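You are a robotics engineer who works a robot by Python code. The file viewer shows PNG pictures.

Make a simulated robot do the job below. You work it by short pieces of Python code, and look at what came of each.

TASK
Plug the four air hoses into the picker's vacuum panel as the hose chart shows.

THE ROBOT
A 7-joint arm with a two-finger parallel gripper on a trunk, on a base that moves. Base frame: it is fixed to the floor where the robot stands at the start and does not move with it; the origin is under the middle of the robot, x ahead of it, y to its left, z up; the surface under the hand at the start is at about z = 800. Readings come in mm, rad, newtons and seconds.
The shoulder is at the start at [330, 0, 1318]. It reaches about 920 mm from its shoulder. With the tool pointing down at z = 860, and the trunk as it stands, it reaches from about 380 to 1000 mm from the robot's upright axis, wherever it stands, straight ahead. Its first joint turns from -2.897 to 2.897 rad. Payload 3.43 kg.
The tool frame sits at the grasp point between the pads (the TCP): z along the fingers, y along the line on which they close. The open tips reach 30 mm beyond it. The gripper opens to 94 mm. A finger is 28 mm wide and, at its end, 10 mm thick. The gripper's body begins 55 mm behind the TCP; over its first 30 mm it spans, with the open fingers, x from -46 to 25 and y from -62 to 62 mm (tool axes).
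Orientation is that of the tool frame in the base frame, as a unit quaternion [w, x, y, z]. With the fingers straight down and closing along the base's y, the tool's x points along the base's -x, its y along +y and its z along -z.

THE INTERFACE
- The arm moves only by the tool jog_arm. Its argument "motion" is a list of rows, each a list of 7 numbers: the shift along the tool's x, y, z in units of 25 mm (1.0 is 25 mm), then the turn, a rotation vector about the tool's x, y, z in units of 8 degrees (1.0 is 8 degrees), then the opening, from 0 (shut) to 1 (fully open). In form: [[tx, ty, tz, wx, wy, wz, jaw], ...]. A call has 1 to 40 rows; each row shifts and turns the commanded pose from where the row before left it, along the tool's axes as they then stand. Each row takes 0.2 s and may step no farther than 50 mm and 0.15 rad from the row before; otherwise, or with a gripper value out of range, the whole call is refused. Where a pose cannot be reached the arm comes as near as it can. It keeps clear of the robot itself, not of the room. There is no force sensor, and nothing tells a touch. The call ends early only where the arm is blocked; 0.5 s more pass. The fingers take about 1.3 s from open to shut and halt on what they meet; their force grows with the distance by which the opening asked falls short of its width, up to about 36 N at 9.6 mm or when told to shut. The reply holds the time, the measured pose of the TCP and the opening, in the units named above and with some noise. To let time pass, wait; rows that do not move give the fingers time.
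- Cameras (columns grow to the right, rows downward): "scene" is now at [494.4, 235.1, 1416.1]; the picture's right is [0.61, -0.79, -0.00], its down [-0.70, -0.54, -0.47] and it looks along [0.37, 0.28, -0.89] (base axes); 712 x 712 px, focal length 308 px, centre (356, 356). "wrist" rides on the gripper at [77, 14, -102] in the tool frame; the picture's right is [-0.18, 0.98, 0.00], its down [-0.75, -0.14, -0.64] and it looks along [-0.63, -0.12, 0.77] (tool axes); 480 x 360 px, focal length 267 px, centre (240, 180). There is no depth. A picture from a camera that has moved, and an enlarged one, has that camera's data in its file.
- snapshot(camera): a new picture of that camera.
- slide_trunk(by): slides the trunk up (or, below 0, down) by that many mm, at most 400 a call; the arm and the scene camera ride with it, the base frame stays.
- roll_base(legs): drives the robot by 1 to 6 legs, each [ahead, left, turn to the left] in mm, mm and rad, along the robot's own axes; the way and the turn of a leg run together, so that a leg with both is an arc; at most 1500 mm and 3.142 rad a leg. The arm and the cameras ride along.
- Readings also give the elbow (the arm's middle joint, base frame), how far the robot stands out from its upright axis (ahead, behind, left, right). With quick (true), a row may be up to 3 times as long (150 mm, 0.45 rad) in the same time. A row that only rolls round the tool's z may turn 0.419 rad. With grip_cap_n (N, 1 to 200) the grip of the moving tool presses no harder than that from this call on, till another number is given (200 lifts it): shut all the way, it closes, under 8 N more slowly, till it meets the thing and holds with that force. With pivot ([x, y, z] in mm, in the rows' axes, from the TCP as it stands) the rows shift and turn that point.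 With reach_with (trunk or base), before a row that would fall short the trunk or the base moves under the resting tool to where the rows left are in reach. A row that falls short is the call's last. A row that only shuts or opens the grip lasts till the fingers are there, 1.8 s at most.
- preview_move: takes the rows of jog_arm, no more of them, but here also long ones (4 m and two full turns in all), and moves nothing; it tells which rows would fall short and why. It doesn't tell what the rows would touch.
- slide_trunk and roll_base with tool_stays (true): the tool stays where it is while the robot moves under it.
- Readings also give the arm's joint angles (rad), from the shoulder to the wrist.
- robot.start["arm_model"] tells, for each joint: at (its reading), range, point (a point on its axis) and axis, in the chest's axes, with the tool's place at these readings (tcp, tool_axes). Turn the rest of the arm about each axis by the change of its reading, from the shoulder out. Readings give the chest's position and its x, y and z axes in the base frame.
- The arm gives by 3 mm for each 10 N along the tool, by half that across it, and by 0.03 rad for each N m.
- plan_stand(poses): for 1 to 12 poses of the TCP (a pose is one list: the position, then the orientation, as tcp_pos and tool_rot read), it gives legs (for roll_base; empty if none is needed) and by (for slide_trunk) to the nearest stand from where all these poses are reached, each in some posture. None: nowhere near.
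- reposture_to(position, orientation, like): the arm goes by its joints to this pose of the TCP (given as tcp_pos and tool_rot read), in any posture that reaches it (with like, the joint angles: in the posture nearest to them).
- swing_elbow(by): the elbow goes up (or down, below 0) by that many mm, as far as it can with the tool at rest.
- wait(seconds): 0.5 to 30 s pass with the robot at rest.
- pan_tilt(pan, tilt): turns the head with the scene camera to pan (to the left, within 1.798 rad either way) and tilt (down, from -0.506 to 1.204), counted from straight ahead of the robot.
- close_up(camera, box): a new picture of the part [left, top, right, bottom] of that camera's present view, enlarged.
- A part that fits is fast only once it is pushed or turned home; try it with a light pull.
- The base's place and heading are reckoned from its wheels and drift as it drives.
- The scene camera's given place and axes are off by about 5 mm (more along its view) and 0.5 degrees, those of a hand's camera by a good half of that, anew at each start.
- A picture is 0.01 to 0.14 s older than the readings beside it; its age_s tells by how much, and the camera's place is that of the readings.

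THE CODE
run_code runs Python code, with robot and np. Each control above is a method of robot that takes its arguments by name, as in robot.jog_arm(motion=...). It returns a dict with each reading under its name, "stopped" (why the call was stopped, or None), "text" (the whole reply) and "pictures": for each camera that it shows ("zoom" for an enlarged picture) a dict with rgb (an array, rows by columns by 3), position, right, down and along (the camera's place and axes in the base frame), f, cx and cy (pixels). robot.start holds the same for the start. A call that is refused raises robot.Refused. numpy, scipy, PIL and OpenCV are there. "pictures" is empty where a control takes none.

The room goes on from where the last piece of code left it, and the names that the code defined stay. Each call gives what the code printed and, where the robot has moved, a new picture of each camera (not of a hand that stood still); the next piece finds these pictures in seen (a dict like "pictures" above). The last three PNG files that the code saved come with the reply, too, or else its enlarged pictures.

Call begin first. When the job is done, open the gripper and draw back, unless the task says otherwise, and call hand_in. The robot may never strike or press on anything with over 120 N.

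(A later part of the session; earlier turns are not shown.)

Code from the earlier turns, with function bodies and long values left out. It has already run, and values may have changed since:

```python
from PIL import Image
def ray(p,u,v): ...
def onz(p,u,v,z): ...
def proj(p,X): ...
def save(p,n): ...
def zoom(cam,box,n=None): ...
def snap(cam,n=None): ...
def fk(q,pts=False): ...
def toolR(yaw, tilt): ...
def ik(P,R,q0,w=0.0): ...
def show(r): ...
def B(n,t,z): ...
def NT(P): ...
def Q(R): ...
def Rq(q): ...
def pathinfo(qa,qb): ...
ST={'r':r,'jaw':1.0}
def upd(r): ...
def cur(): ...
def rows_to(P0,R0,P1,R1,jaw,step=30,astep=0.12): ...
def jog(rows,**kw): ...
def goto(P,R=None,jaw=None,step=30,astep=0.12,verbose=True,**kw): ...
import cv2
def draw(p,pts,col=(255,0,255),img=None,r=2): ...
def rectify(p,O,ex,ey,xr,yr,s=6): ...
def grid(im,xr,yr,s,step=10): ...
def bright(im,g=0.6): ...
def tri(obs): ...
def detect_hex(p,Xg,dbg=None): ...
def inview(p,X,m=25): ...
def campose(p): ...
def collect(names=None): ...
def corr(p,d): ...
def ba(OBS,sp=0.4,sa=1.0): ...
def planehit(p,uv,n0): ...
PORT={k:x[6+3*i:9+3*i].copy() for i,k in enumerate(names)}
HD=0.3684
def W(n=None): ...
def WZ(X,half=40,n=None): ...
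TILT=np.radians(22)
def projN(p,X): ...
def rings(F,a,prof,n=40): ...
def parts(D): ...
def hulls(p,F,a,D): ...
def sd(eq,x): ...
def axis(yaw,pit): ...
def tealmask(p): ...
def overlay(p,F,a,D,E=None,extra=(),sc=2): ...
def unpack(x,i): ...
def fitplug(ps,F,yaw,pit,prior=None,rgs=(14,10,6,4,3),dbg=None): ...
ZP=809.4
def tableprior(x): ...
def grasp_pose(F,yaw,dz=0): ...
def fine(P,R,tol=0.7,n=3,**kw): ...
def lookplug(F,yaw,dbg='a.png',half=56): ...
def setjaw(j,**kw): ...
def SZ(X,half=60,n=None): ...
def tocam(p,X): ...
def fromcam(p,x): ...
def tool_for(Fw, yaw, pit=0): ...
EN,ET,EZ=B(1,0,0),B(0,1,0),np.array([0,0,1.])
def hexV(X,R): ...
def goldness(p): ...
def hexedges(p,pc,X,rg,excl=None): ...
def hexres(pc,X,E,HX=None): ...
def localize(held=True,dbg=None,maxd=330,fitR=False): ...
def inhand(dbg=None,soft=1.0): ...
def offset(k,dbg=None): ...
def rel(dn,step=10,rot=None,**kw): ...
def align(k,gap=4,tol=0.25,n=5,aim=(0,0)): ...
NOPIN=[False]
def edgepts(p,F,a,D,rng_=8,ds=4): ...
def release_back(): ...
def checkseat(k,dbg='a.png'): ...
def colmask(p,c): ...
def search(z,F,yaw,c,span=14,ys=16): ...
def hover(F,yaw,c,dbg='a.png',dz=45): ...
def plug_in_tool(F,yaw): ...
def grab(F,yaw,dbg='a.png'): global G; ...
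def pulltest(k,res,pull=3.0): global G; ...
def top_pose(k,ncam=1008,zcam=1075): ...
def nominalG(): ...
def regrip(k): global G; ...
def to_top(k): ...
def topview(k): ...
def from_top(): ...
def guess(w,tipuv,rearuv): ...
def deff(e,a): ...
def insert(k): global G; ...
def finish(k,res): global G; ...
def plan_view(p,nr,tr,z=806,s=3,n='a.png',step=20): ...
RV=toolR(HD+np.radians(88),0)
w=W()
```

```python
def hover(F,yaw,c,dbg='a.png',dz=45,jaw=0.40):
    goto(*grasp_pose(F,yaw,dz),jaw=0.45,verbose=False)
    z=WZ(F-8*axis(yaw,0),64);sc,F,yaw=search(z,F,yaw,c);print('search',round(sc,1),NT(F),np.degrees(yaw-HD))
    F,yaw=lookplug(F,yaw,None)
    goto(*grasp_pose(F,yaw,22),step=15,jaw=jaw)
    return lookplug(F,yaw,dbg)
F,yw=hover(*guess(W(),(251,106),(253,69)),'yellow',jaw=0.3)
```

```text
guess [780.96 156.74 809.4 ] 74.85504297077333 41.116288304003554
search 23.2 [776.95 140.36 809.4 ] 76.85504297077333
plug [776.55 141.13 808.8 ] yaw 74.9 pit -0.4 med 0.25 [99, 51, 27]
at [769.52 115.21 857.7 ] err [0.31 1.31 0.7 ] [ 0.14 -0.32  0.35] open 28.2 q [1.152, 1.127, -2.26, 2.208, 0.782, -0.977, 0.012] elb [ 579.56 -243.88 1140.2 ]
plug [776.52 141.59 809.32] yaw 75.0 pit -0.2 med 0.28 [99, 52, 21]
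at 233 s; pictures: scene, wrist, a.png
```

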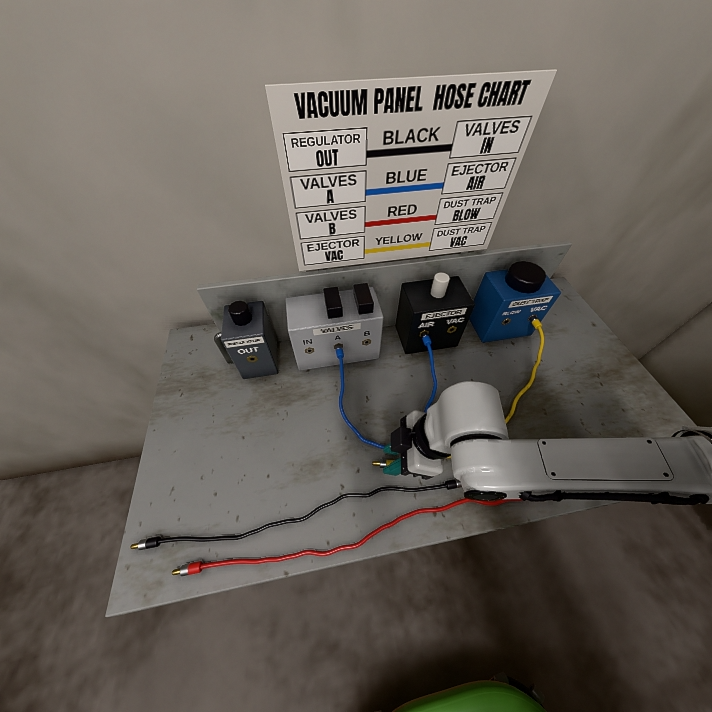

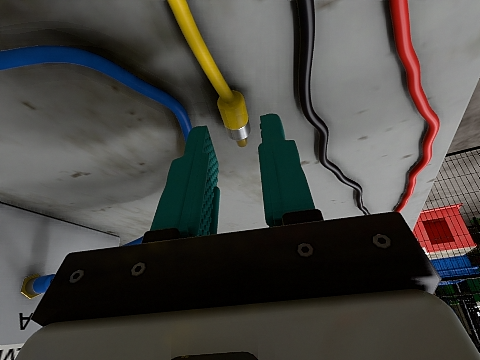

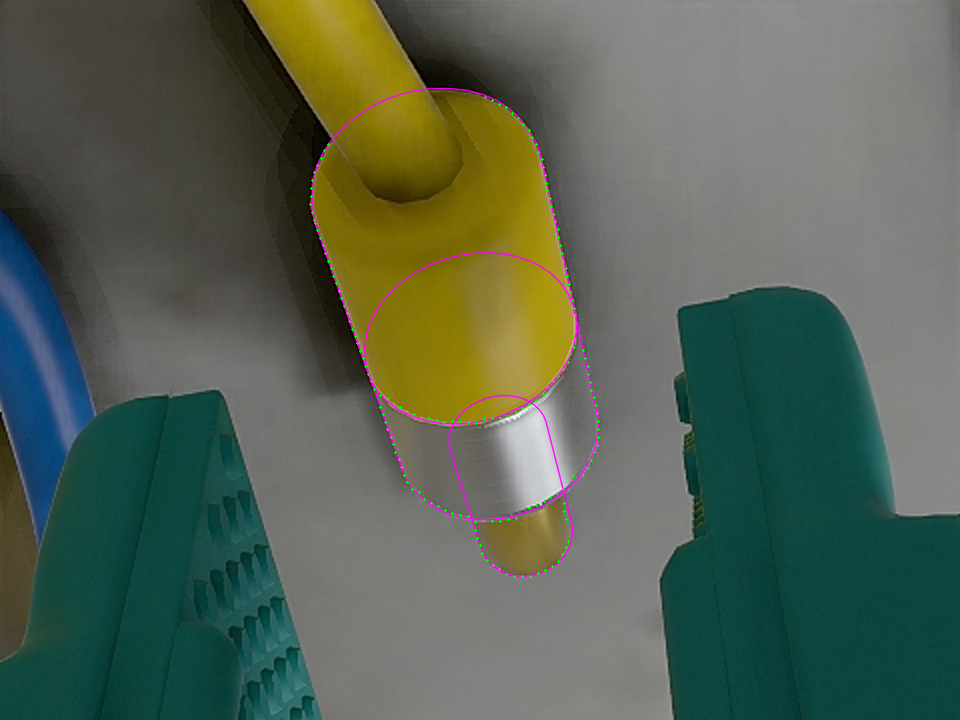

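```python
grab(F,yw,None)
P,R=cur();goto(P+[0,0,70],step=15,verbose=False)
goto(*tool_for(B(890,70,935),HD+np.radians(45)),step=20,astep=0.1)
goto(*tool_for(B(965,-70,930),HD+np.radians(10)),step=20,astep=0.1)
goto(*tool_for(PORT['EVAC']-B(45,0,0),HD),step=15,astep=0.1)
G=inhand('b.png');e,a=offset('EVAC','a.png')
```

```text
plug [777.4  141.93 809.46] yaw 75.1 pit -0.4 med 0.3 [99, 52, 19]
shift [ 2.54 -0.15 -3.56]
plug [777.01 143.26 809.63] yaw 75.1 pit -0.3 med 0.28 [102, 53, 20]
shift [ 0.42 -0.13 -0.11]
before [-18.94   0.4   34.82]
opening 14.6 [769.24 113.92 835.9 ]
in hand [-18.57   0.42  35.67] tilt 21.6 yaw -0.4 med 0.45 [54, 29, 8]
at [870.13  48.72 961.2 ] err [ 1.16  0.64 -0.15] [0.17 0.02 0.09] open 14.6 q [1.168, 1.222, -1.93, 2.206, 0.939, -1.152, 0.379] elb [ 589.41 -262.79 1183.7 ]
at [935.54 -75.9  955.8 ] err [ 0.34 -0.01 -0.55] [0.06 0.12 0.3 ] open 14.6 q [1.236, 1.171, -1.827, 1.981, 0.866, -1.215, 0.695] elb [ 565.07 -268.08 1168.5 ]
at [954.55 -87.74 901.  ] err [ 0.45 -0.97 -1.2 ] [ 0.13 -0.12  0.11] open 14.6 q [1.185, 1.077, -1.855, 1.819, 0.744, -1.176, 0.82] elb [ 577.06 -241.73 1137.1 ]
in hand [-18.69   0.59  35.56] tilt 21.4 yaw -0.0 med 0.27 [56, 28, 6]
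tip-port [-33.18  -0.8   -1.59] axis yaw 0.4 pit 0.3 d [-0.31 -0.71 -0.69 -0.72 -1.97  0.75] med 0.25 {'AIR': 33, 'EVAC': 11, 'BLOW': 78, 'TVAC': 34}
at 243 s; pictures: scene, wrist, b.png, a.png
```

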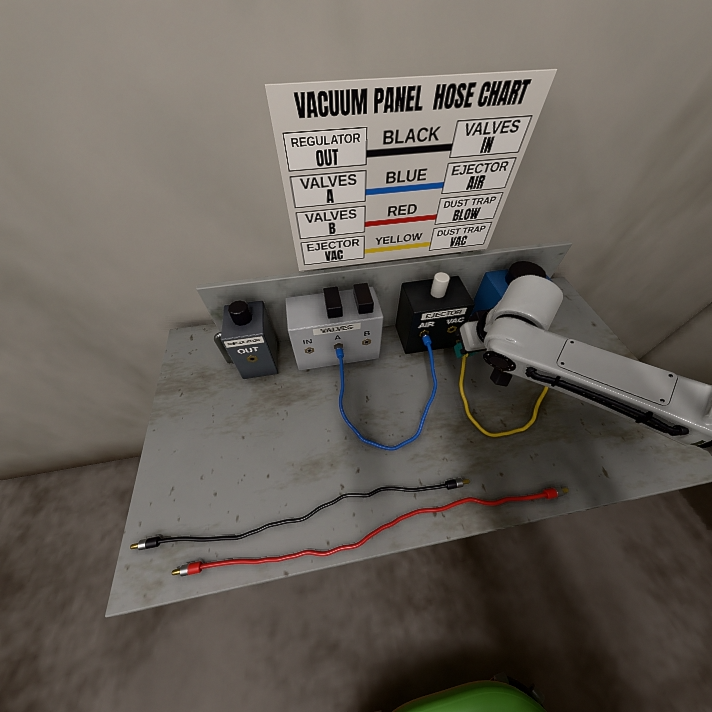

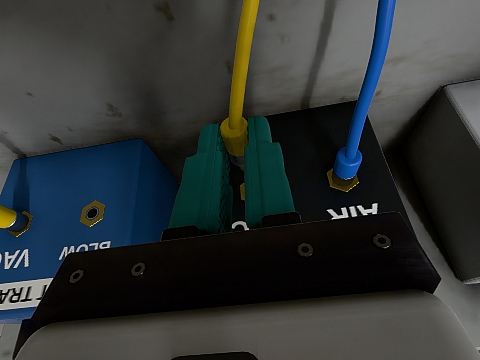

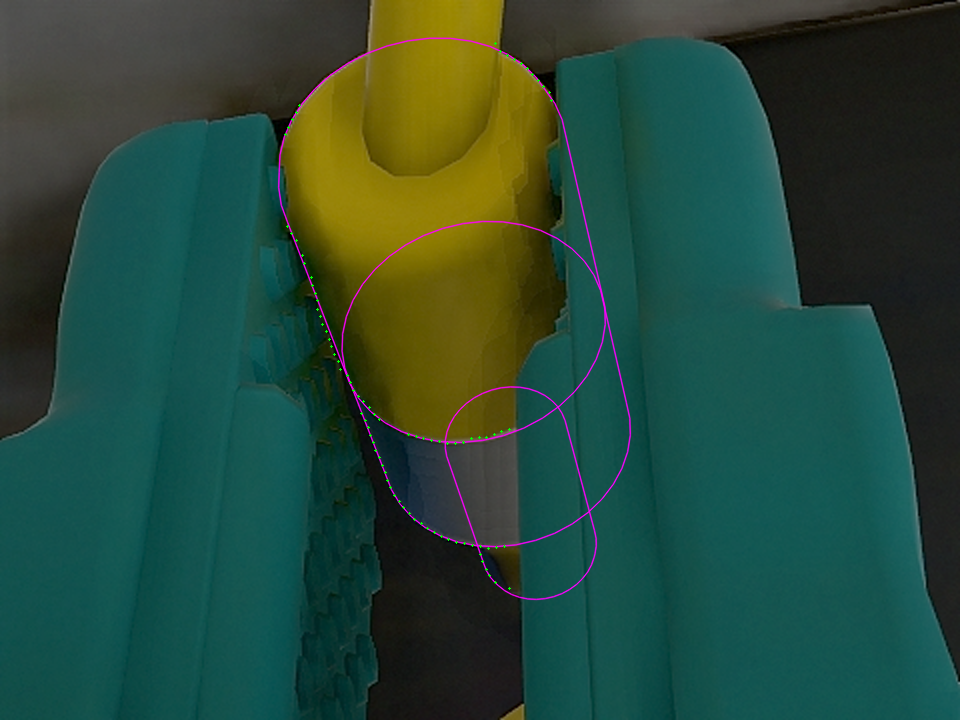

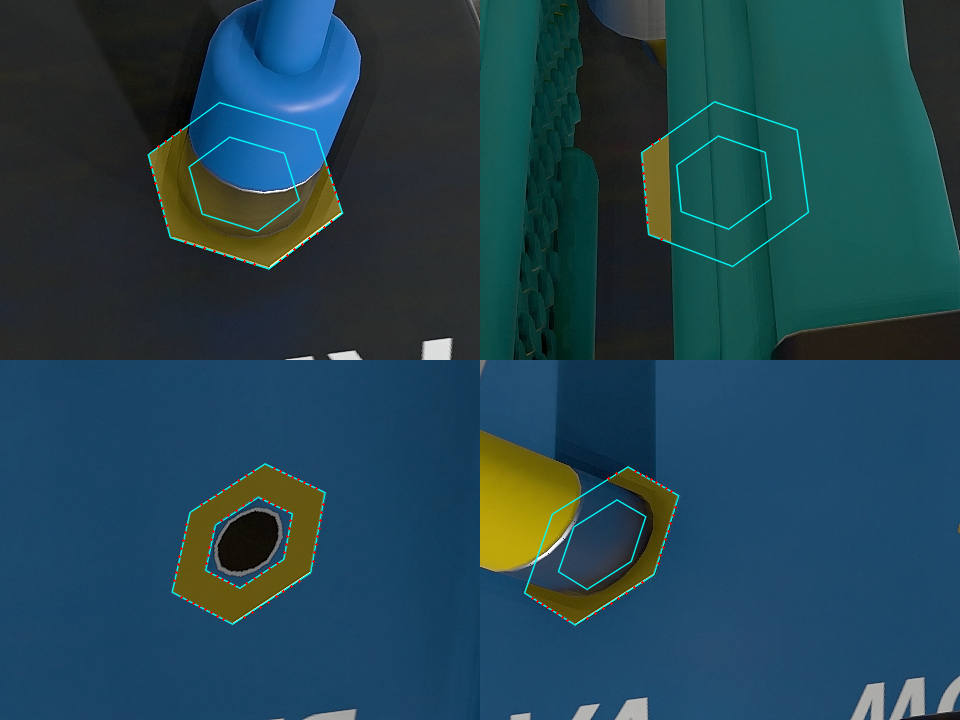

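```python
res=insert('EVAC')
if res and res[1][0]>13: finish('EVAC',res)
```

```text
tip-port [-33.18  -0.8   -1.59] axis yaw 0.4 pit 0.3 d [-0.31 -0.71 -0.69 -0.71 -1.98  0.76] med 0.25 {'AIR': 32, 'EVAC': 11, 'BLOW': 78, 'TVAC': 34}
tip-port [-12.01  -1.44   0.95] axis yaw 0.3 pit 0.3 d [-0.12 -0.09  0.92 -0.84 -1.07 -0.58] med 0.21 {'AIR': 34, 'EVAC': 18, 'BLOW': 78}
in hand [-18.68   0.6   35.53] tilt 21.4 yaw 0.0 med 0.25 [47, 28, 7]
tip-port [-12.03  -1.43   0.97] axis yaw 0.3 pit 0.4 d [-0.12 -0.09  0.92 -0.85 -1.07 -0.58] med 0.21 {'AIR': 34, 'EVAC': 18, 'BLOW': 78}
tip-port [-4.35  0.8   0.7 ] axis yaw -0.1 pit 0.3 d [-0.31  0.47  0.34 -0.86  1.3  -0.46] med 0.19 {'AIR': 33, 'EVAC': 23, 'BLOW': 78}
tip-port [-3.98  0.88  0.48] axis yaw -0.2 pit 0.3 d [ 0.18  0.63  0.49 -0.96  0.28  0.65] med 0.19 {'AIR': 33, 'EVAC': 23, 'BLOW': 78}
tip-port [-2.98 -0.11 -0.39] axis yaw -0.2 pit 0.4 d [ 0.69  0.44 -0.98 -1.06  0.05 -0.5 ] med 0.19 {'AIR': 33, 'EVAC': 21, 'BLOW': 78}
in hand [-18.65   0.61  35.47] tilt 21.3 yaw 0.1 med 0.37 [44, 17, 6]
tip-port [3.88 0.11 0.5 ] axis yaw -0.2 pit 0.2 d [-0.28 -0.7   0.39 -0.03  1.64  0.21] med 0.16 {'AIR': 33, 'EVAC': 13, 'BLOW': 78}
in hand [-18.64   0.66  35.37] tilt 21.3 yaw 0.1 med 0.22 [44, 21, 0]
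tip-port [8.06 0.13 0.66] axis yaw -0.2 pit -0.2 d [ 0.21 -0.43 -0.13 -1.07 -0.06 -2.18] med 0.22 {'AIR': 35, 'EVAC': 10, 'BLOW': 78}
   cmd 9.5 lag 1.4 deff -5.27
in hand [-18.58   0.66  35.32] tilt 21.4 yaw 0.1 med 0.26 [49, 24, 0]
tip-port [11.11  0.18  0.59] axis yaw -0.3 pit -0.6 d [-0.14 -0.88 -0.49  0.44  1.94  1.15] med 0.24 {'AIR': 34, 'EVAC': 7, 'BLOW': 78}
   cmd 14.5 lag 3.4 deff -2.18
in hand [-18.51   0.65  35.32] tilt 21.6 yaw 0.0 med 0.25 [49, 24, 0]
tip-port [13.44  0.07  0.57] axis yaw -0.2 pit -0.8 d [ 0.4  -0.51  0.29 -0.45  0.11 -0.19] med 0.24 {'AIR': 35, 'EVAC': 7, 'BLOW': 78}
   cmd 17.5 lag 4.1 deff 0.19
in hand [-18.44   0.63  35.14] tilt 21.6 yaw -0.0 med 0.25 [50, 22, 0]
tip-port [13.55  0.07  0.3 ] axis yaw -0.3 pit -1.2 d [ 0.42  1.02 -0.5  -1.46  0.26 -0.09] med 0.19 {'AIR': 34, 'EVAC': 6, 'BLOW': 78}
   cmd 20.5 lag 7.0 deff 0.03
in hand [-18.43   0.64  34.97] tilt 21.3 yaw -0.0 med 0.29 [51, 20, 0]
tip-port [13.47  0.08  0.66] axis yaw -0.3 pit 0.2 d [ 0.69 -0.37 -0.85 -0.24  0.95 -0.88] med 0.23 {'AIR': 34, 'EVAC': 7, 'BLOW': 78}
   after pull: deff -0.02
in hand [-18.39   0.65  34.81] tilt 21.1 yaw -0.0 med 0.25 [49, 23, 0]
tip-port [13.51  0.09  0.36] axis yaw -0.3 pit -0.9 d [-0.49  0.4  -0.36 -0.81  0.41  0.77] med 0.20 {'AIR': 34, 'EVAC': 6, 'BLOW': 78}
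   pressed: deff 0.0
opening 33.8 [1003.91  -84.82  903.1 ]
EVAC face-port [-0.93  0.15  0.54] yaw -0.1 pit 0.3 med 0.24 [121, 58, 0] d [ 0.77 -0.66  1.51 -0.76 -0.28 -0.55] med 0.24 {'AIR': 34, 'EVAC': 34, 'BLOW': 78}
at 257 s; pictures: scene, wrist, b.png, a.png
```

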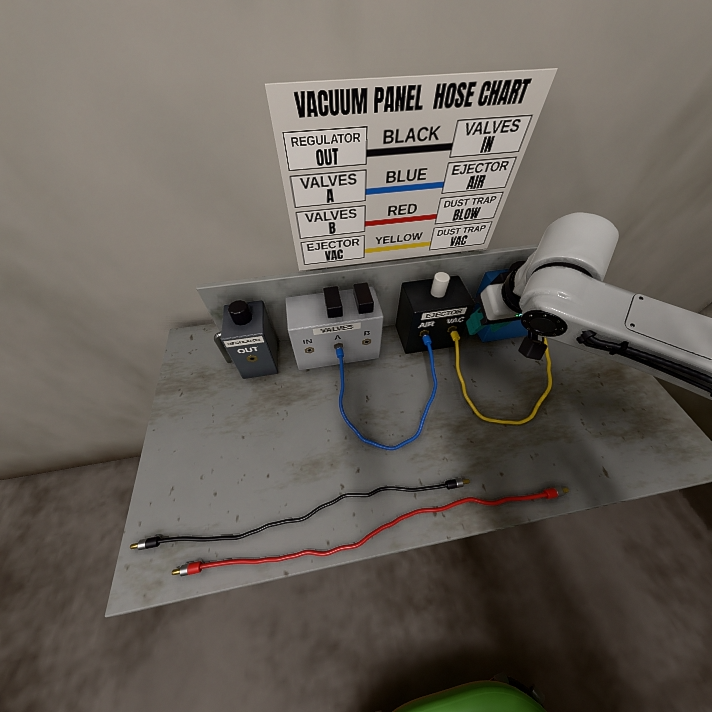

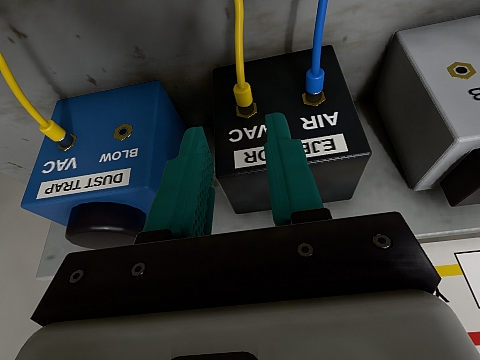

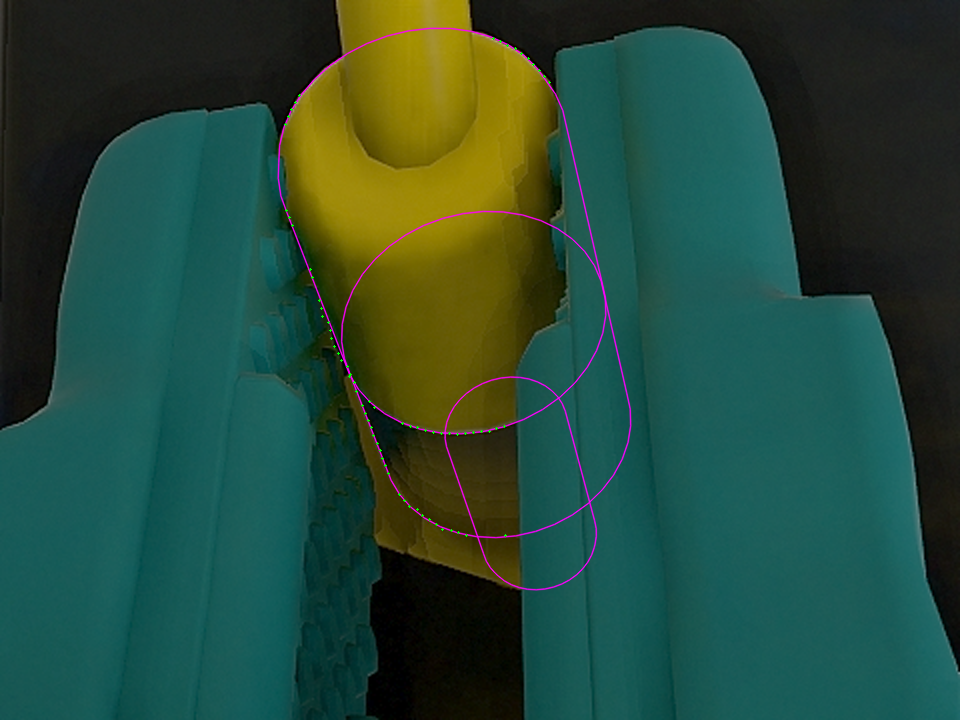

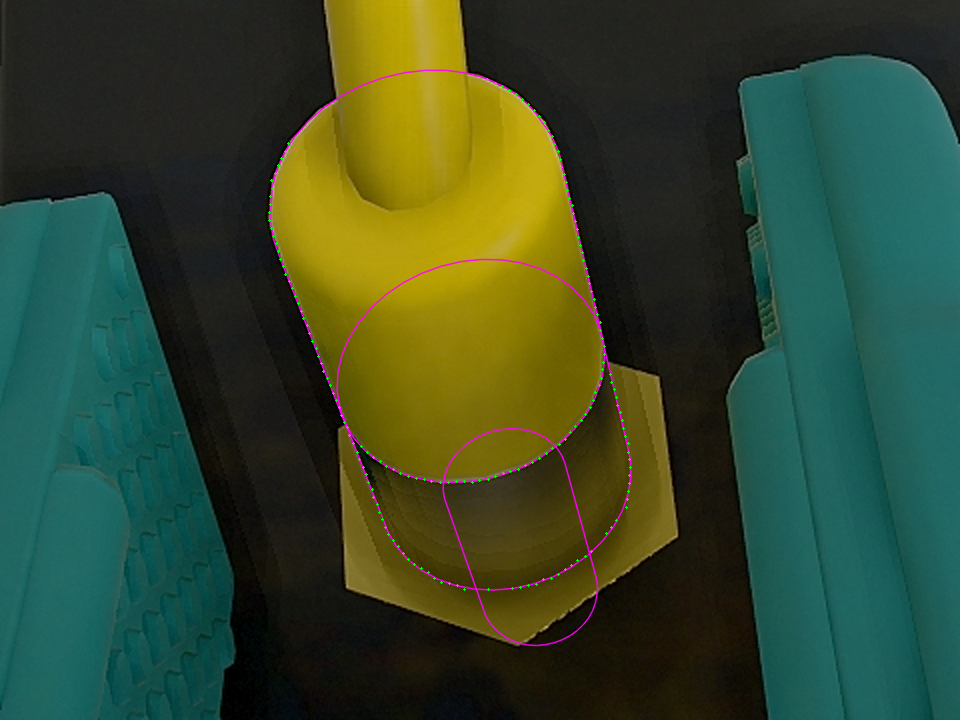

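```python
NOPIN[0]=False
s=seen['scene'];tip=onz(s,131,547,ZP);a=tip-onz(s,160,541,ZP);yw=np.arctan2(a[1],a[0]);print(NT(tip),np.degrees(yw-HD))
goto(B(850,200,1010),toolR(HD+np.radians(40),TILT),verbose=False,jaw=0.45)
goto(B(725,540,930),toolR(yw,TILT))
```

```text
[708.3  592.19 809.4 ] 90.35407352663152
at [727.13 542.98 930.9 ] err [2.13 2.98 0.9 ] [ 0.06 -0.37 -0.27] open 42.5 q [-0.138, 1.148, -1.74, 1.698, 0.983, -1.114, 0.379] elb [ 744.98  126.61 1164.1 ]
at 262 s; pictures: scene, wrist
```

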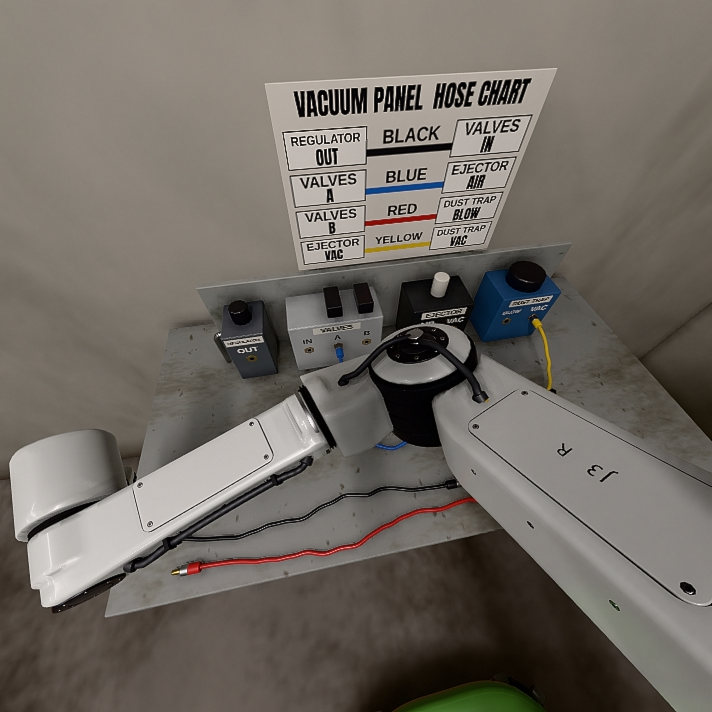

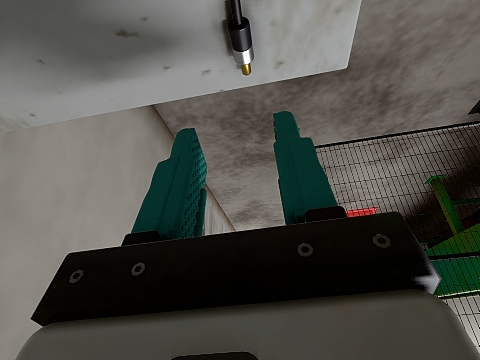

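```python
F,yw=hover(*guess(W(),(247,72),(238,23)),'black')
```

```text
guess [719.33 588.79 809.4 ] 89.94580439695484 42.95134717387353
search 17.9 [716.46 575.15 809.4 ] 79.94580439695484
plug [715.99 574.5  809.51] yaw 78.0 pit 0.3 med 0.65 [33, 7, 22]
at [709.18 545.08 856.7 ] err [-0.95 -1.84 -0.3 ] [-0.26  0.25 -0.28] open 37.5 q [-0.183, 0.986, -1.778, 1.583, 0.759, -1.08, 0.611] elb [ 710.32  132.06 1108.5 ]
plug [715.28 573.39 809.8 ] yaw 76.0 pit 0.3 med 0.48 [52, 13, 23]
at 264 s; pictures: scene, wrist, a.png
```

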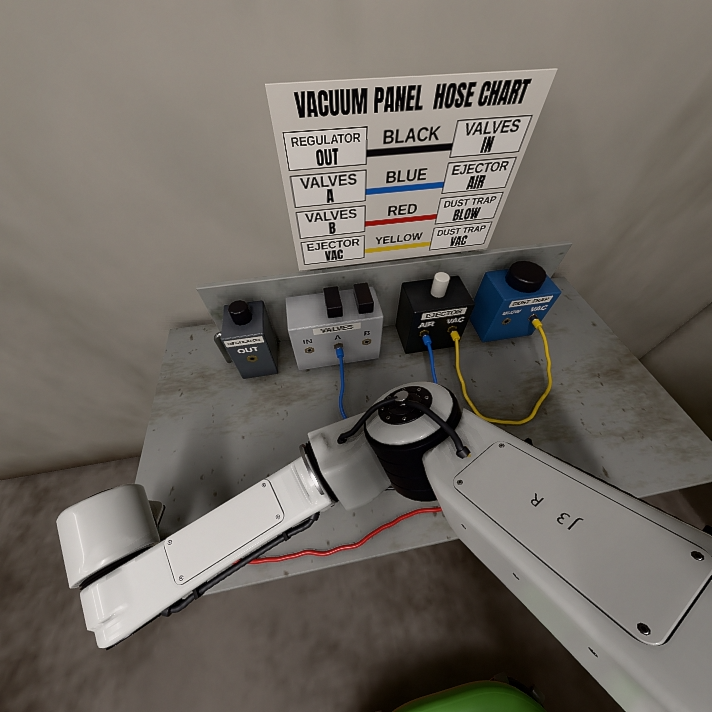

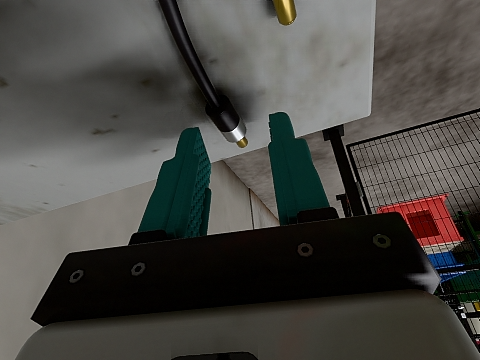

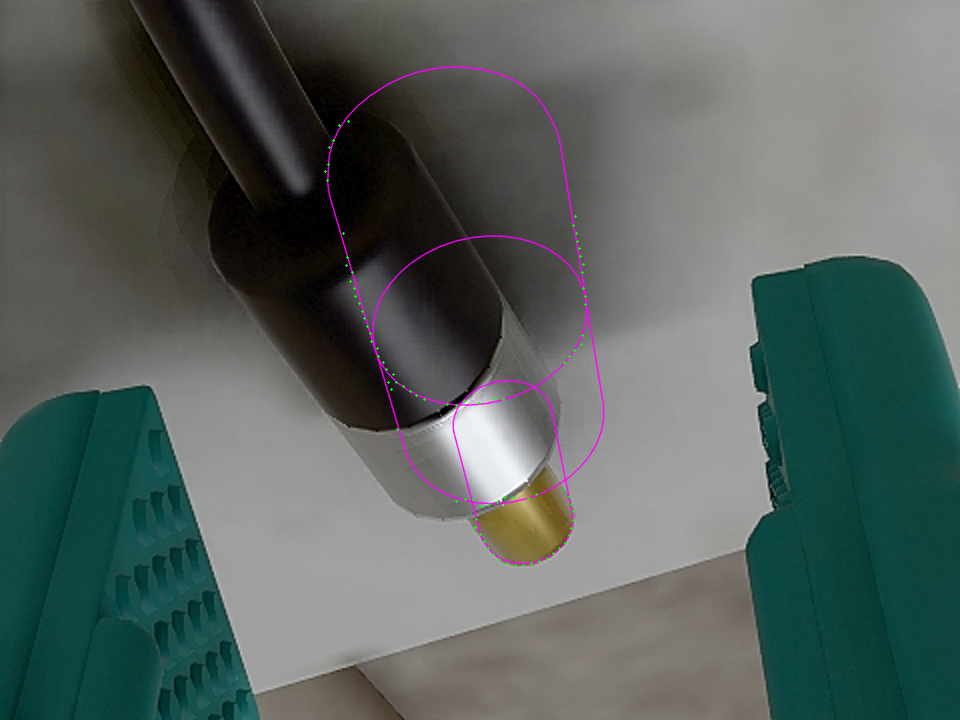

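```python
tip=F+14*axis(yw,0);yw=HD+np.radians(89);F=tip-14*axis(yw,0)
F,yw=lookplug(F,yw,'b.png')
goto(*grasp_pose(F,yw,22),step=15)
F,yw=lookplug(F,yw,'a.png')
```

```text
plug [718.81 574.92 808.63] yaw 89.5 pit 0.0 med 0.39 [98, 55, 26]
at [718.55 547.14 857.2 ] err [0.   0.42 0.2 ] [ 0.07 -0.08  0.4 ] open 37.5 q [-0.185, 1.052, -1.805, 1.553, 0.906, -0.997, 0.361] elb [ 721.54  137.26 1126.3 ]
plug [719.75 575.93 809.05] yaw 89.7 pit 0.1 med 0.45 [99, 52, 24]
at 265 s; pictures: scene, wrist, b.png, a.png
```

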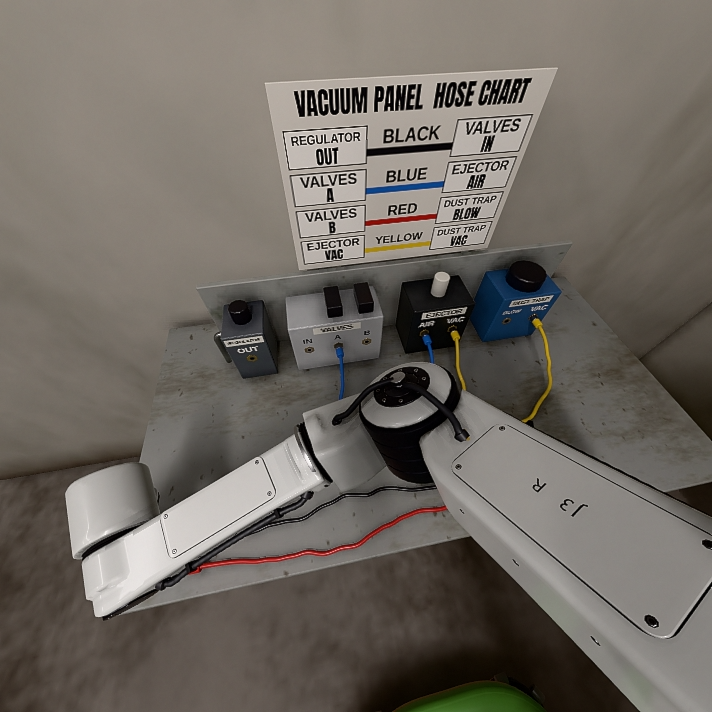

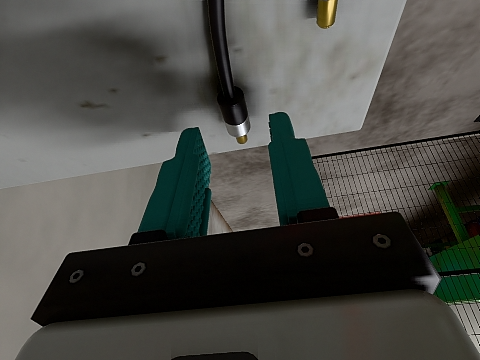

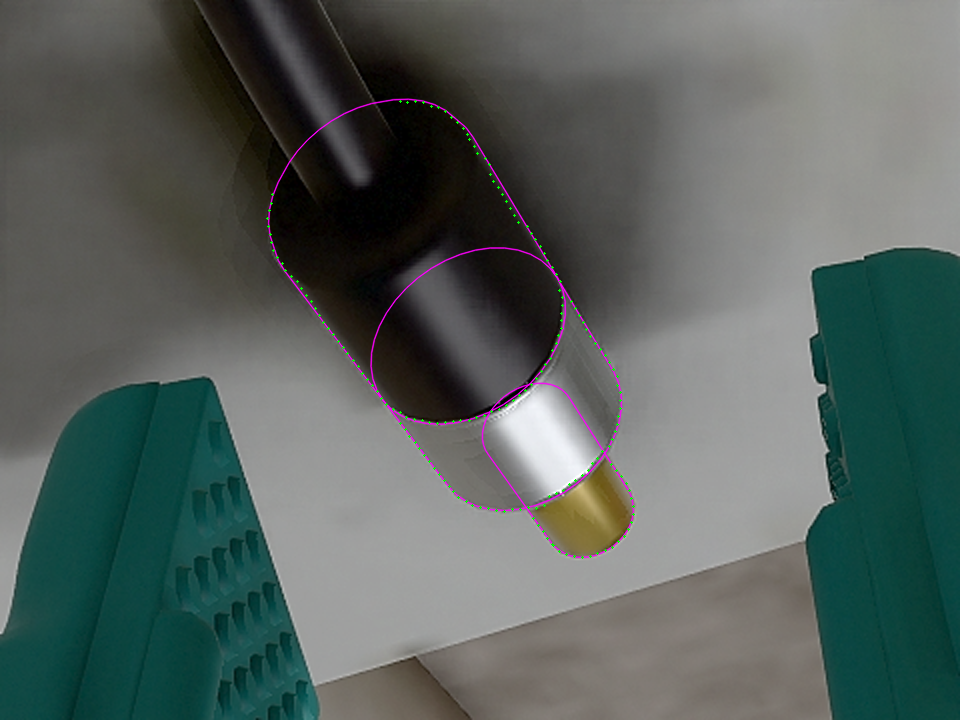

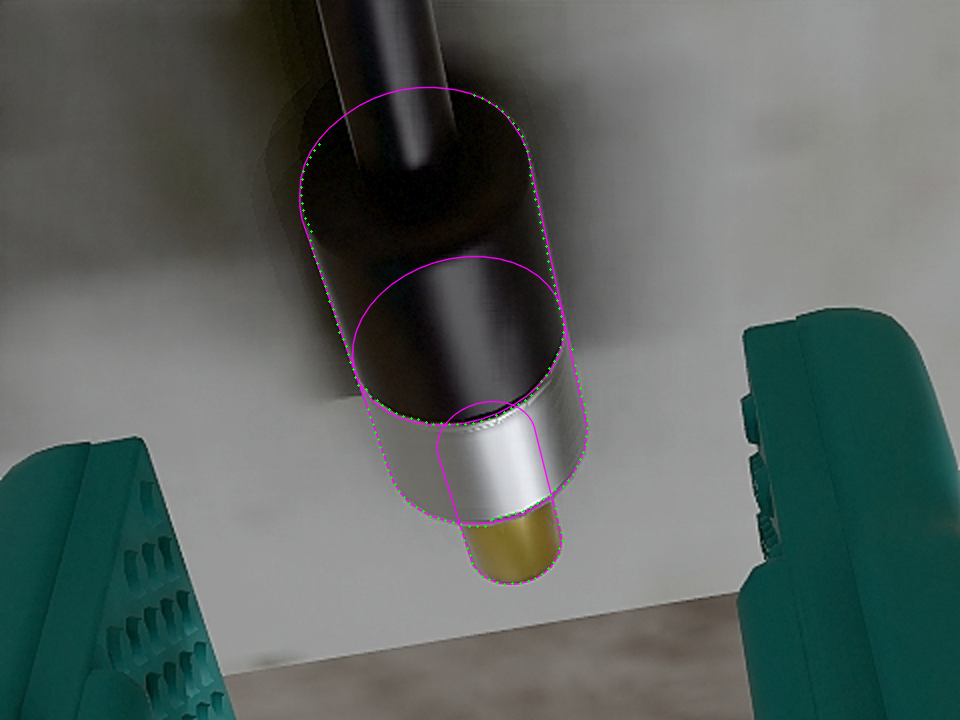

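```python
grab(F,yw,'c.png')
P,R=cur();goto(P+[0,0,60],step=15,verbose=False)
goto(*tool_for(B(850,570,880),HD+np.radians(60)),step=20,astep=0.1)
goto(*tool_for(B(940,480,880),HD+np.radians(30)),step=20,astep=0.1)
goto(*tool_for(PORT['OUT']-B(45,0,0),HD),step=15,astep=0.1)
G=inhand('b.png');e,a=offset('OUT','a.png')
```

```text
plug [719.75 575.06 807.99] yaw 89.6 pit -0.1 med 0.44 [103, 53, 22]
shift [-0.91  0.37 -4.5 ]
plug [718.31 575.71 807.88] yaw 89.5 pit -0.1 med 0.49 [102, 52, 20]
shift [-0.47  0.29  0.01]
before [-18.02   0.4   34.45]
opening 14.3 [718.54 547.68 836.7 ]
in hand [-17.87   0.49  34.92] tilt 22.0 yaw -0.1 med 0.33 [28, 28, 8]
at [834.85 544.91 905.  ] err [-0.81  0.88 -0.67] [ 0.13 -0.04 -0.  ] open 14.1 q [-0.197, 1.107, -1.663, 1.395, 0.876, -1.105, 0.7] elb [ 730.04  145.67 1147.5 ]
at [914.35 462.34 906.4 ] err [-0.25 -2.34  0.73] [ 0.1   0.23 -0.15] open 14.1 q [-0.072, 1.049, -1.604, 1.375, 0.726, -1.239, 1.061] elb [ 732.34  103.3  1134.4 ]
at [954.84 372.86 902.3 ] err [0.03 0.56 0.78] [-0.31 -0.19 -0.18] open 14.1 q [0.044, 0.998, -1.571, 1.395, 0.62, -1.424, 1.443] elb [ 730.1    64.18 1118.3 ]
in hand [-17.58   0.64  35.45] tilt 22.4 yaw 0.3 med 0.55 [24, 22, 6]
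tip-port [-33.77   0.96  -1.75] axis yaw 0.4 pit -0.4 d [0.27 0.47 0.47 0.45 1.6  0.77] med 0.40 {'OUT': 15, 'IN': 78, 'A': 45}
at 275 s; pictures: scene, wrist, c.png, b.png, a.png
```

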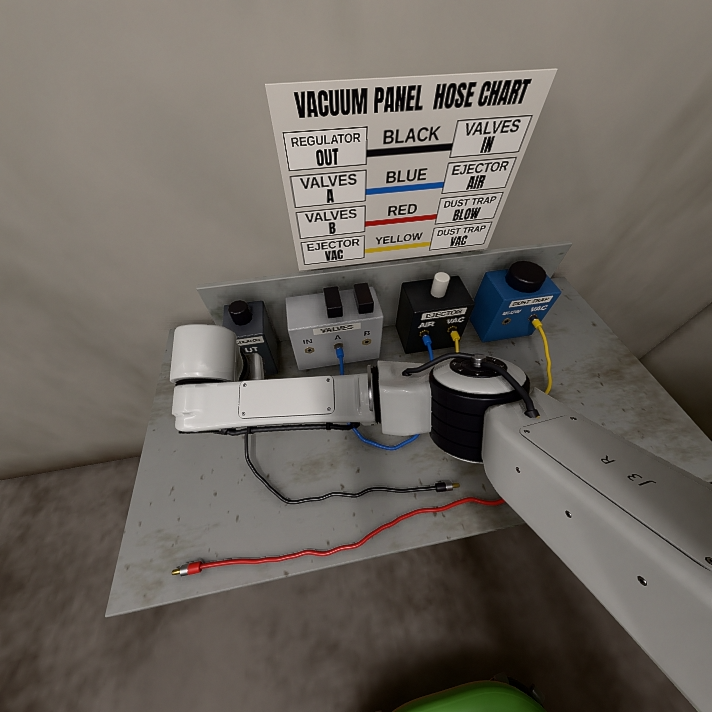

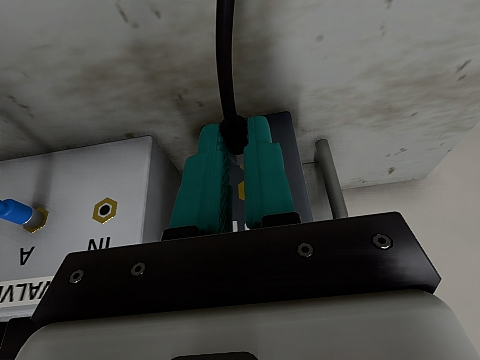

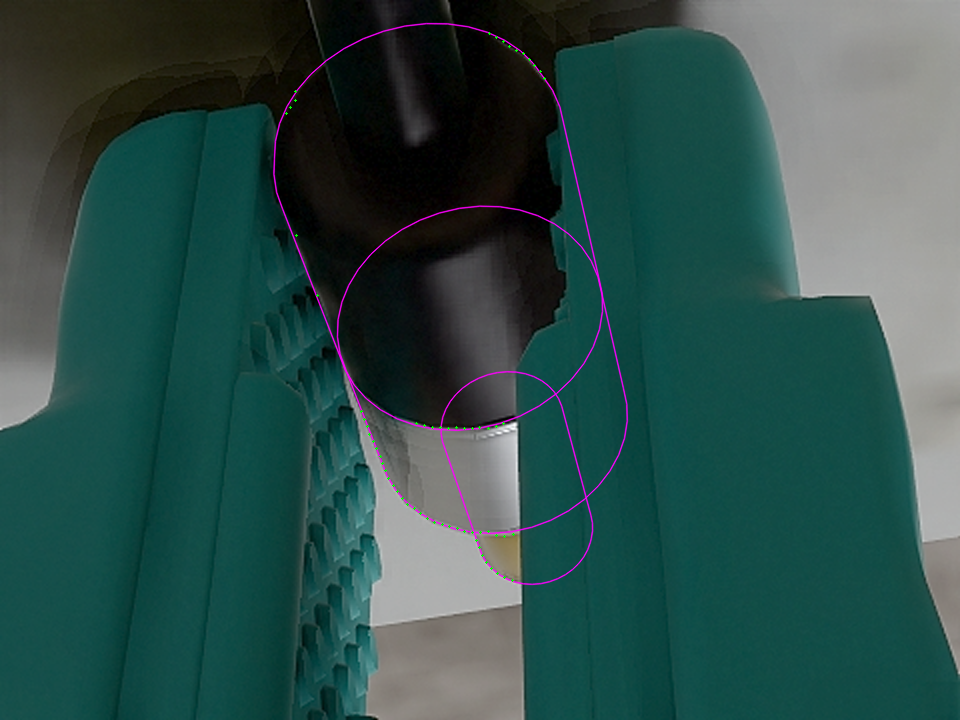

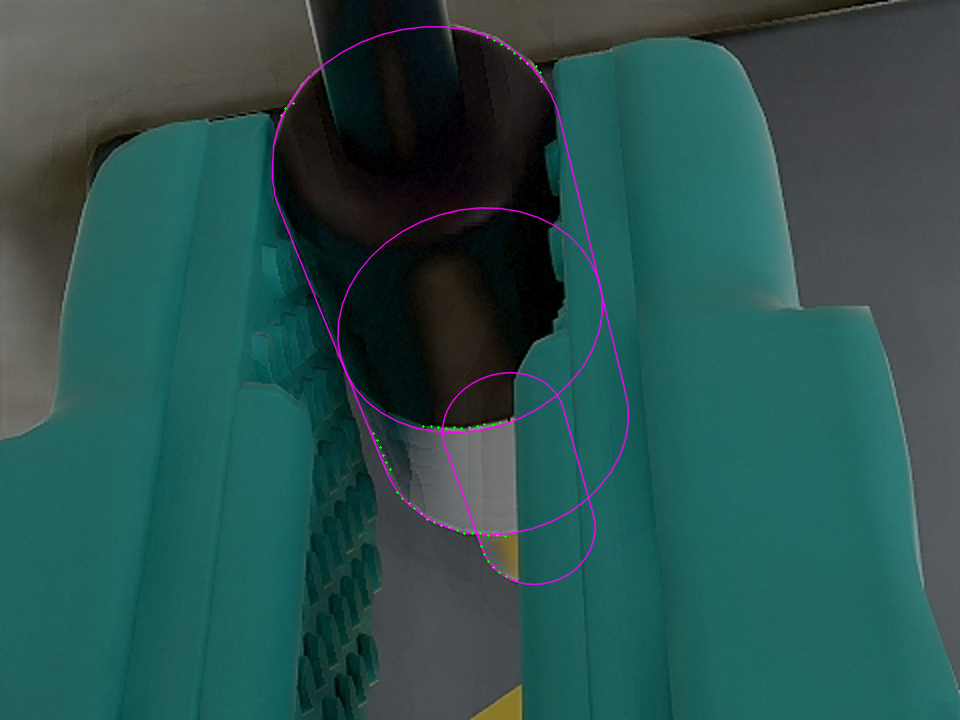

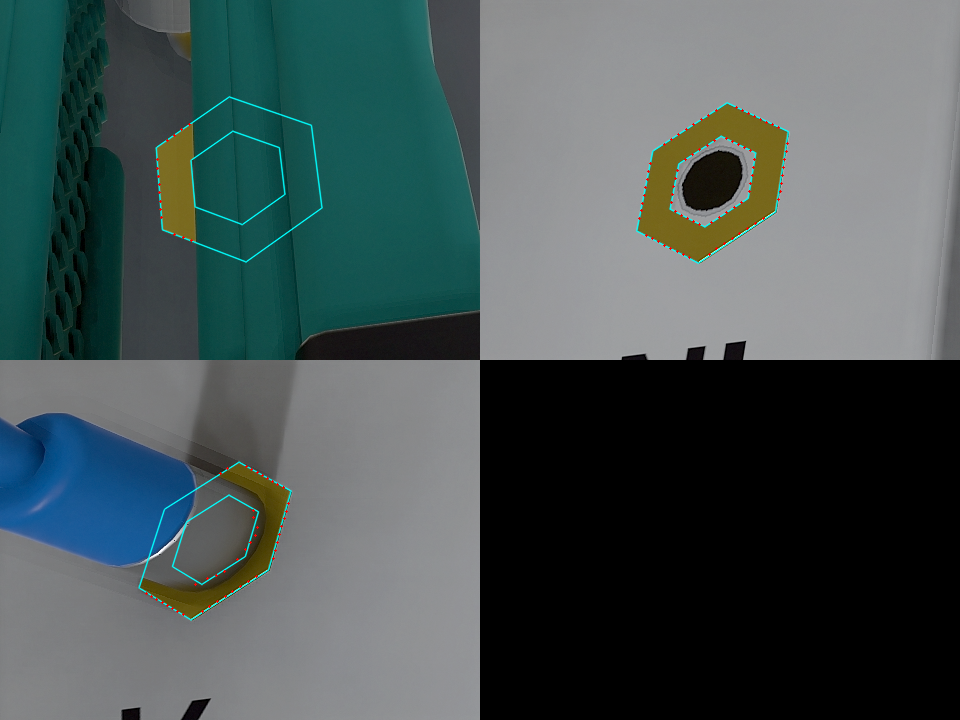

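```python
FILLED={'A','AIR','EVAC','TVAC'}
_hexedges=hexedges
def hexedges(p,pc,X,rg,excl=None):
    o=_hexedges(p,pc,X,rg,excl)
    if any(np.linalg.norm(PORT[k]-X)<1 for k in FILLED): o=[e for e in o if e[0]==0]
    return o
res=insert('OUT')
if res and res[1][0]>12.8:
    FILLED.add('OUT');finish('OUT',res)
```

```text
tip-port [-33.78   0.96  -1.75] axis yaw 0.4 pit -0.4 d [0.26 0.47 0.47 0.45 1.64 0.7 ] med 0.34 {'OUT': 15, 'IN': 78, 'A': 34}
tip-port [-11.42  -0.25   0.78] axis yaw -0.2 pit 0.1 d [0.14 0.28 0.39 0.24 0.05 0.22] med 0.27 {'OUT': 20, 'IN': 78, 'A': 34}
in hand [-17.69   0.61  35.58] tilt 22.6 yaw 0.1 med 0.24 [20, 25, 6]
tip-port [-11.27  -0.34   0.65] axis yaw -0.4 pit -0.1 d [0.14 0.28 0.39 0.23 0.07 0.25] med 0.27 {'OUT': 20, 'IN': 78, 'A': 34}
tip-port [-3.79 -0.1   0.24] axis yaw -0.4 pit -0.0 d [-0.34 -0.58 -0.    1.13 -0.16  1.43] med 0.26 {'OUT': 21, 'IN': 78}
in hand [-17.79   0.53  35.76] tilt 22.5 yaw 0.0 med 0.33 [28, 25, 6]
tip-port [ 3.92 -0.28 -0.35] axis yaw -0.5 pit 0.2 d [ 0.31  0.54 -0.59  0.32 -0.09  0.93] med 0.30 {'OUT': 14, 'IN': 78}
in hand [-17.91   0.51  35.91] tilt 22.3 yaw 0.0 med 0.42 [31, 26, 0]
tip-port [ 8.93 -0.18 -0.31] axis yaw -0.5 pit 0.1 d [ 0.77  1.27  0.13 -0.62  0.9   0.18] med 0.23 {'OUT': 10, 'IN': 78}
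   cmd 9.5 lag 0.6 deff -6.12
in hand [-18.09   0.47  36.15] tilt 22.0 yaw 0.0 med 0.4 [33, 27, 0]
tip-port [10.87 -0.08 -0.25] axis yaw -0.4 pit -0.0 d [ 0.29  0.31 -0.33  0.37  0.06  0.95] med 0.25 {'OUT': 7, 'IN': 78}
   cmd 14.5 lag 3.6 deff -4.03
in hand [-18.23   0.39  36.49] tilt 21.9 yaw -0.0 med 0.43 [34, 27, 0]
tip-port [15.24  0.02 -0.25] axis yaw -0.4 pit 0.2 d [ 0.43  0.92  0.72 -0.19  0.84  0.91] med 0.28 {'OUT': 7, 'IN': 78}
   cmd 17.5 lag 2.3 deff 0.26
in hand [-18.36   0.29  36.69] tilt 21.8 yaw -0.2 med 0.47 [33, 26, 0]
tip-port [15.17  0.2  -0.21] axis yaw -0.4 pit -0.1 d [-0.69  0.36  0.18 -0.15 -0.24  0.46] med 0.18 {'OUT': 6, 'IN': 78}
   cmd 20.5 lag 5.3 deff 0.36
in hand [-18.28   0.17  36.68] tilt 21.1 yaw -0.3 med 0.43 [33, 27, 0]
tip-port [15.85 -0.16 -0.71] axis yaw -0.4 pit 0.4 d [-0.31  0.41 -0.61  0.   -0.45  0.43] med 0.24 {'OUT': 6, 'IN': 78}
   cmd 23.5 lag 7.7 deff 0.02
in hand [-18.11   0.15  36.65] tilt 20.3 yaw -0.2 med 0.35 [40, 26, 0]
tip-port [16.16  0.04 -0.22] axis yaw -0.5 pit 2.1 d [-0.03 -0.3   0.    0.56  0.15  0.15] med 0.12 {'OUT': 6, 'IN': 76}
   after pull: deff 0.41
in hand [-18.12   0.12  36.73] tilt 20.3 yaw -0.2 med 0.27 [35, 26, 0]
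tip-port [16.42 -0.09 -0.7 ] axis yaw -0.6 pit 1.1 d [-0.82 -0.13  0.41  0.34 -0.03  1.49] med 0.22 {'OUT': 5, 'IN': 78}
   pressed: deff 0.31
opening 32.6 [1004.39  370.99  903.7 ]
OUT face-port [ 1.85 -0.12 -1.07] yaw 0.1 pit 2.1 med 0.45 [115, 64, 0] d [-0.37  0.01  1.08  0.46  0.64  0.94] med 0.26 {'OUT': 34, 'IN': 78}
at 288 s; pictures: scene, wrist, b.png, a.png
```

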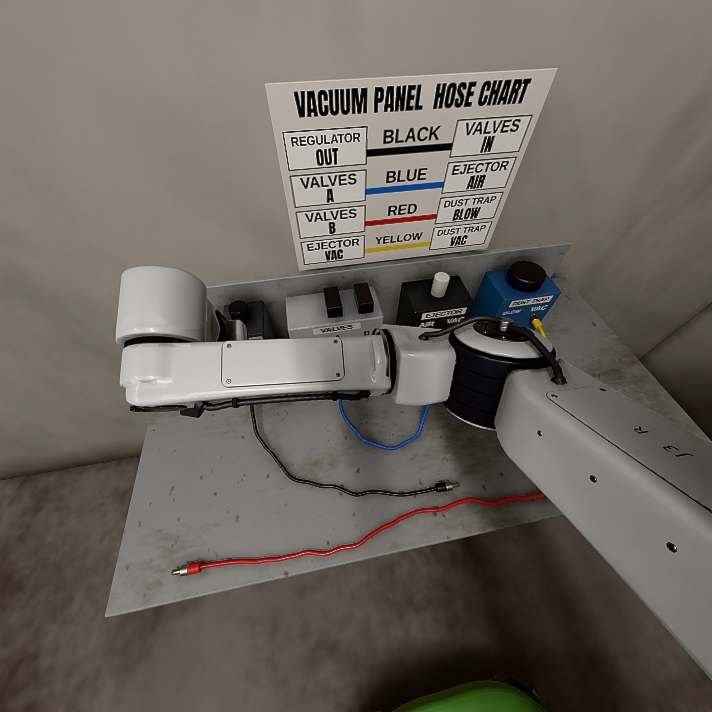

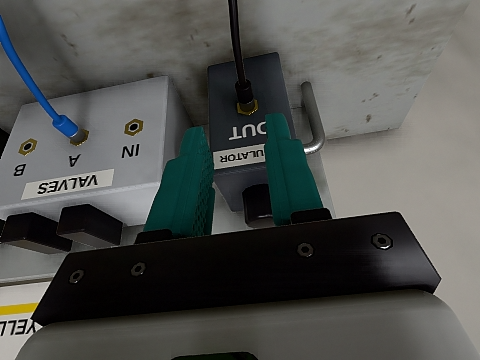

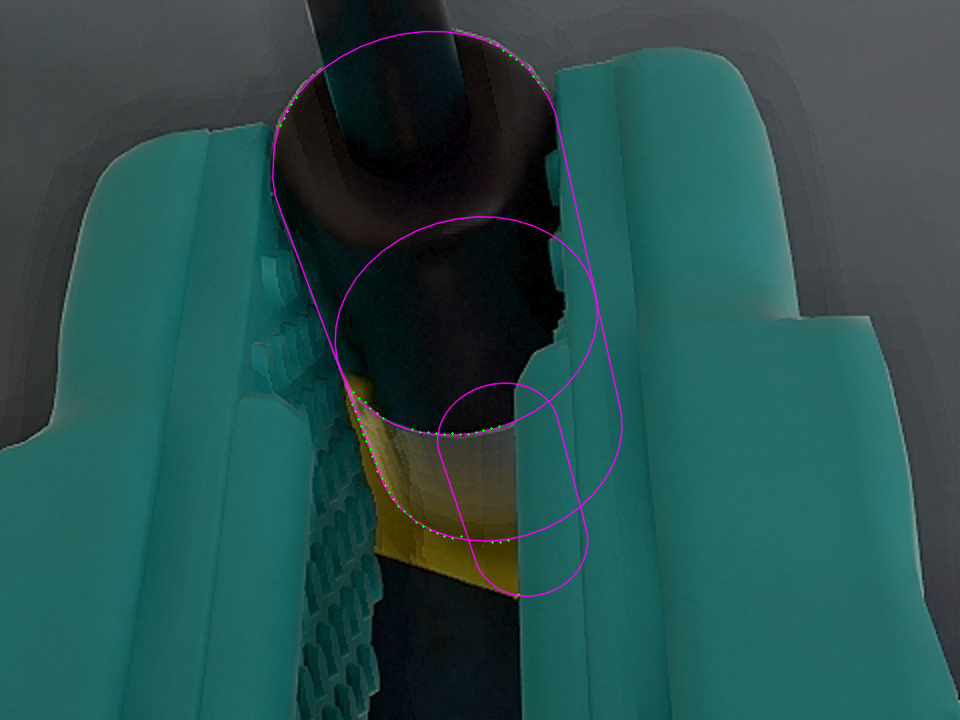

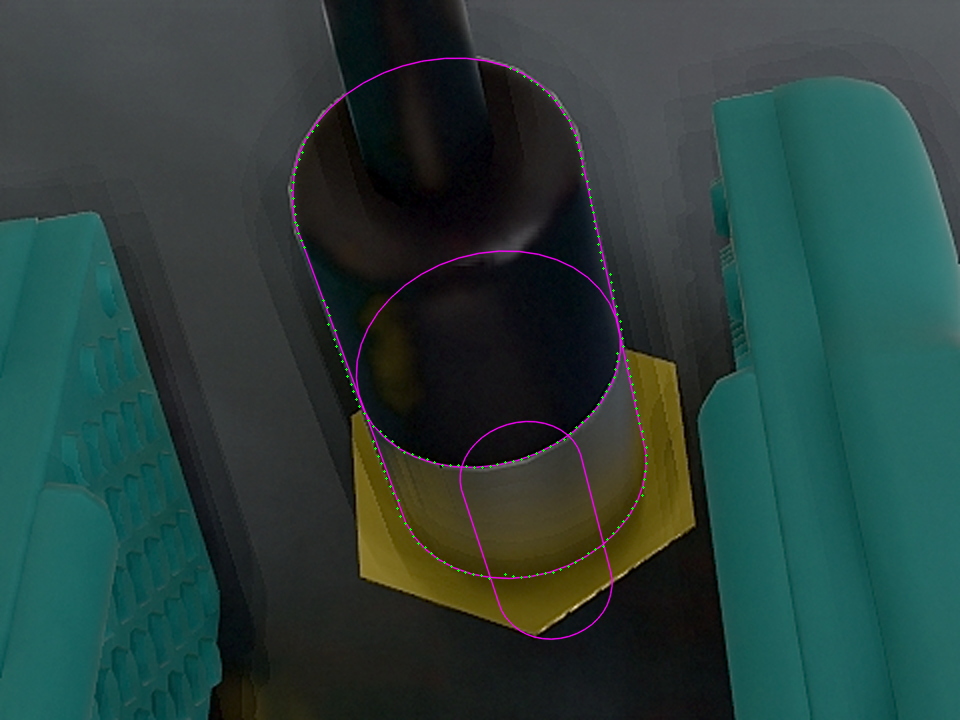

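```python
NOPIN[0]=False
s=seen['scene'];tip=onz(s,459,484,ZP);a=tip-onz(s,436,488,ZP);yw=np.arctan2(a[1],a[0]);print(NT(tip),np.degrees(yw-HD))
tip=tip+B(10,0,0)
goto(B(830,150,970),toolR(HD-np.radians(20),TILT),jaw=0.45)
def preview(poses):
    P,R=cur();rows=[]
    for P1,R1 in poses:
        rows+=rows_to(P,R,P1,R1,ST['jaw'],step=60,astep=0.2);P,R=P1,R1
    print(len(rows),robot.preview_move(motion=rows)['text'])
F=tip-14*axis(yw,0)
preview([grasp_pose(F,yw,70),grasp_pose(F,yw,0)])
```

```text
[703.63   2.2  809.4 ] -91.35968993609211
at [828.75 152.58 972.3 ] err [-1.25  2.58  2.3 ] [0.12 0.21 0.08] open 42.6 q [0.766, 1.038, -1.901, 2.285, 0.595, -1.815, 1.871] elb [ 672.38 -147.54 1118.3 ]
9 would fall short: row 7 (row 7: joint 6, 7 at its end (1 is at the shoulder); short by 11.0 mm and 0.087 rad; another posture of the arm reaches the last pose; with reach_with the robot looks for a place from which the rows are in reach)
at 291 s; pictures: scene, wrist
```

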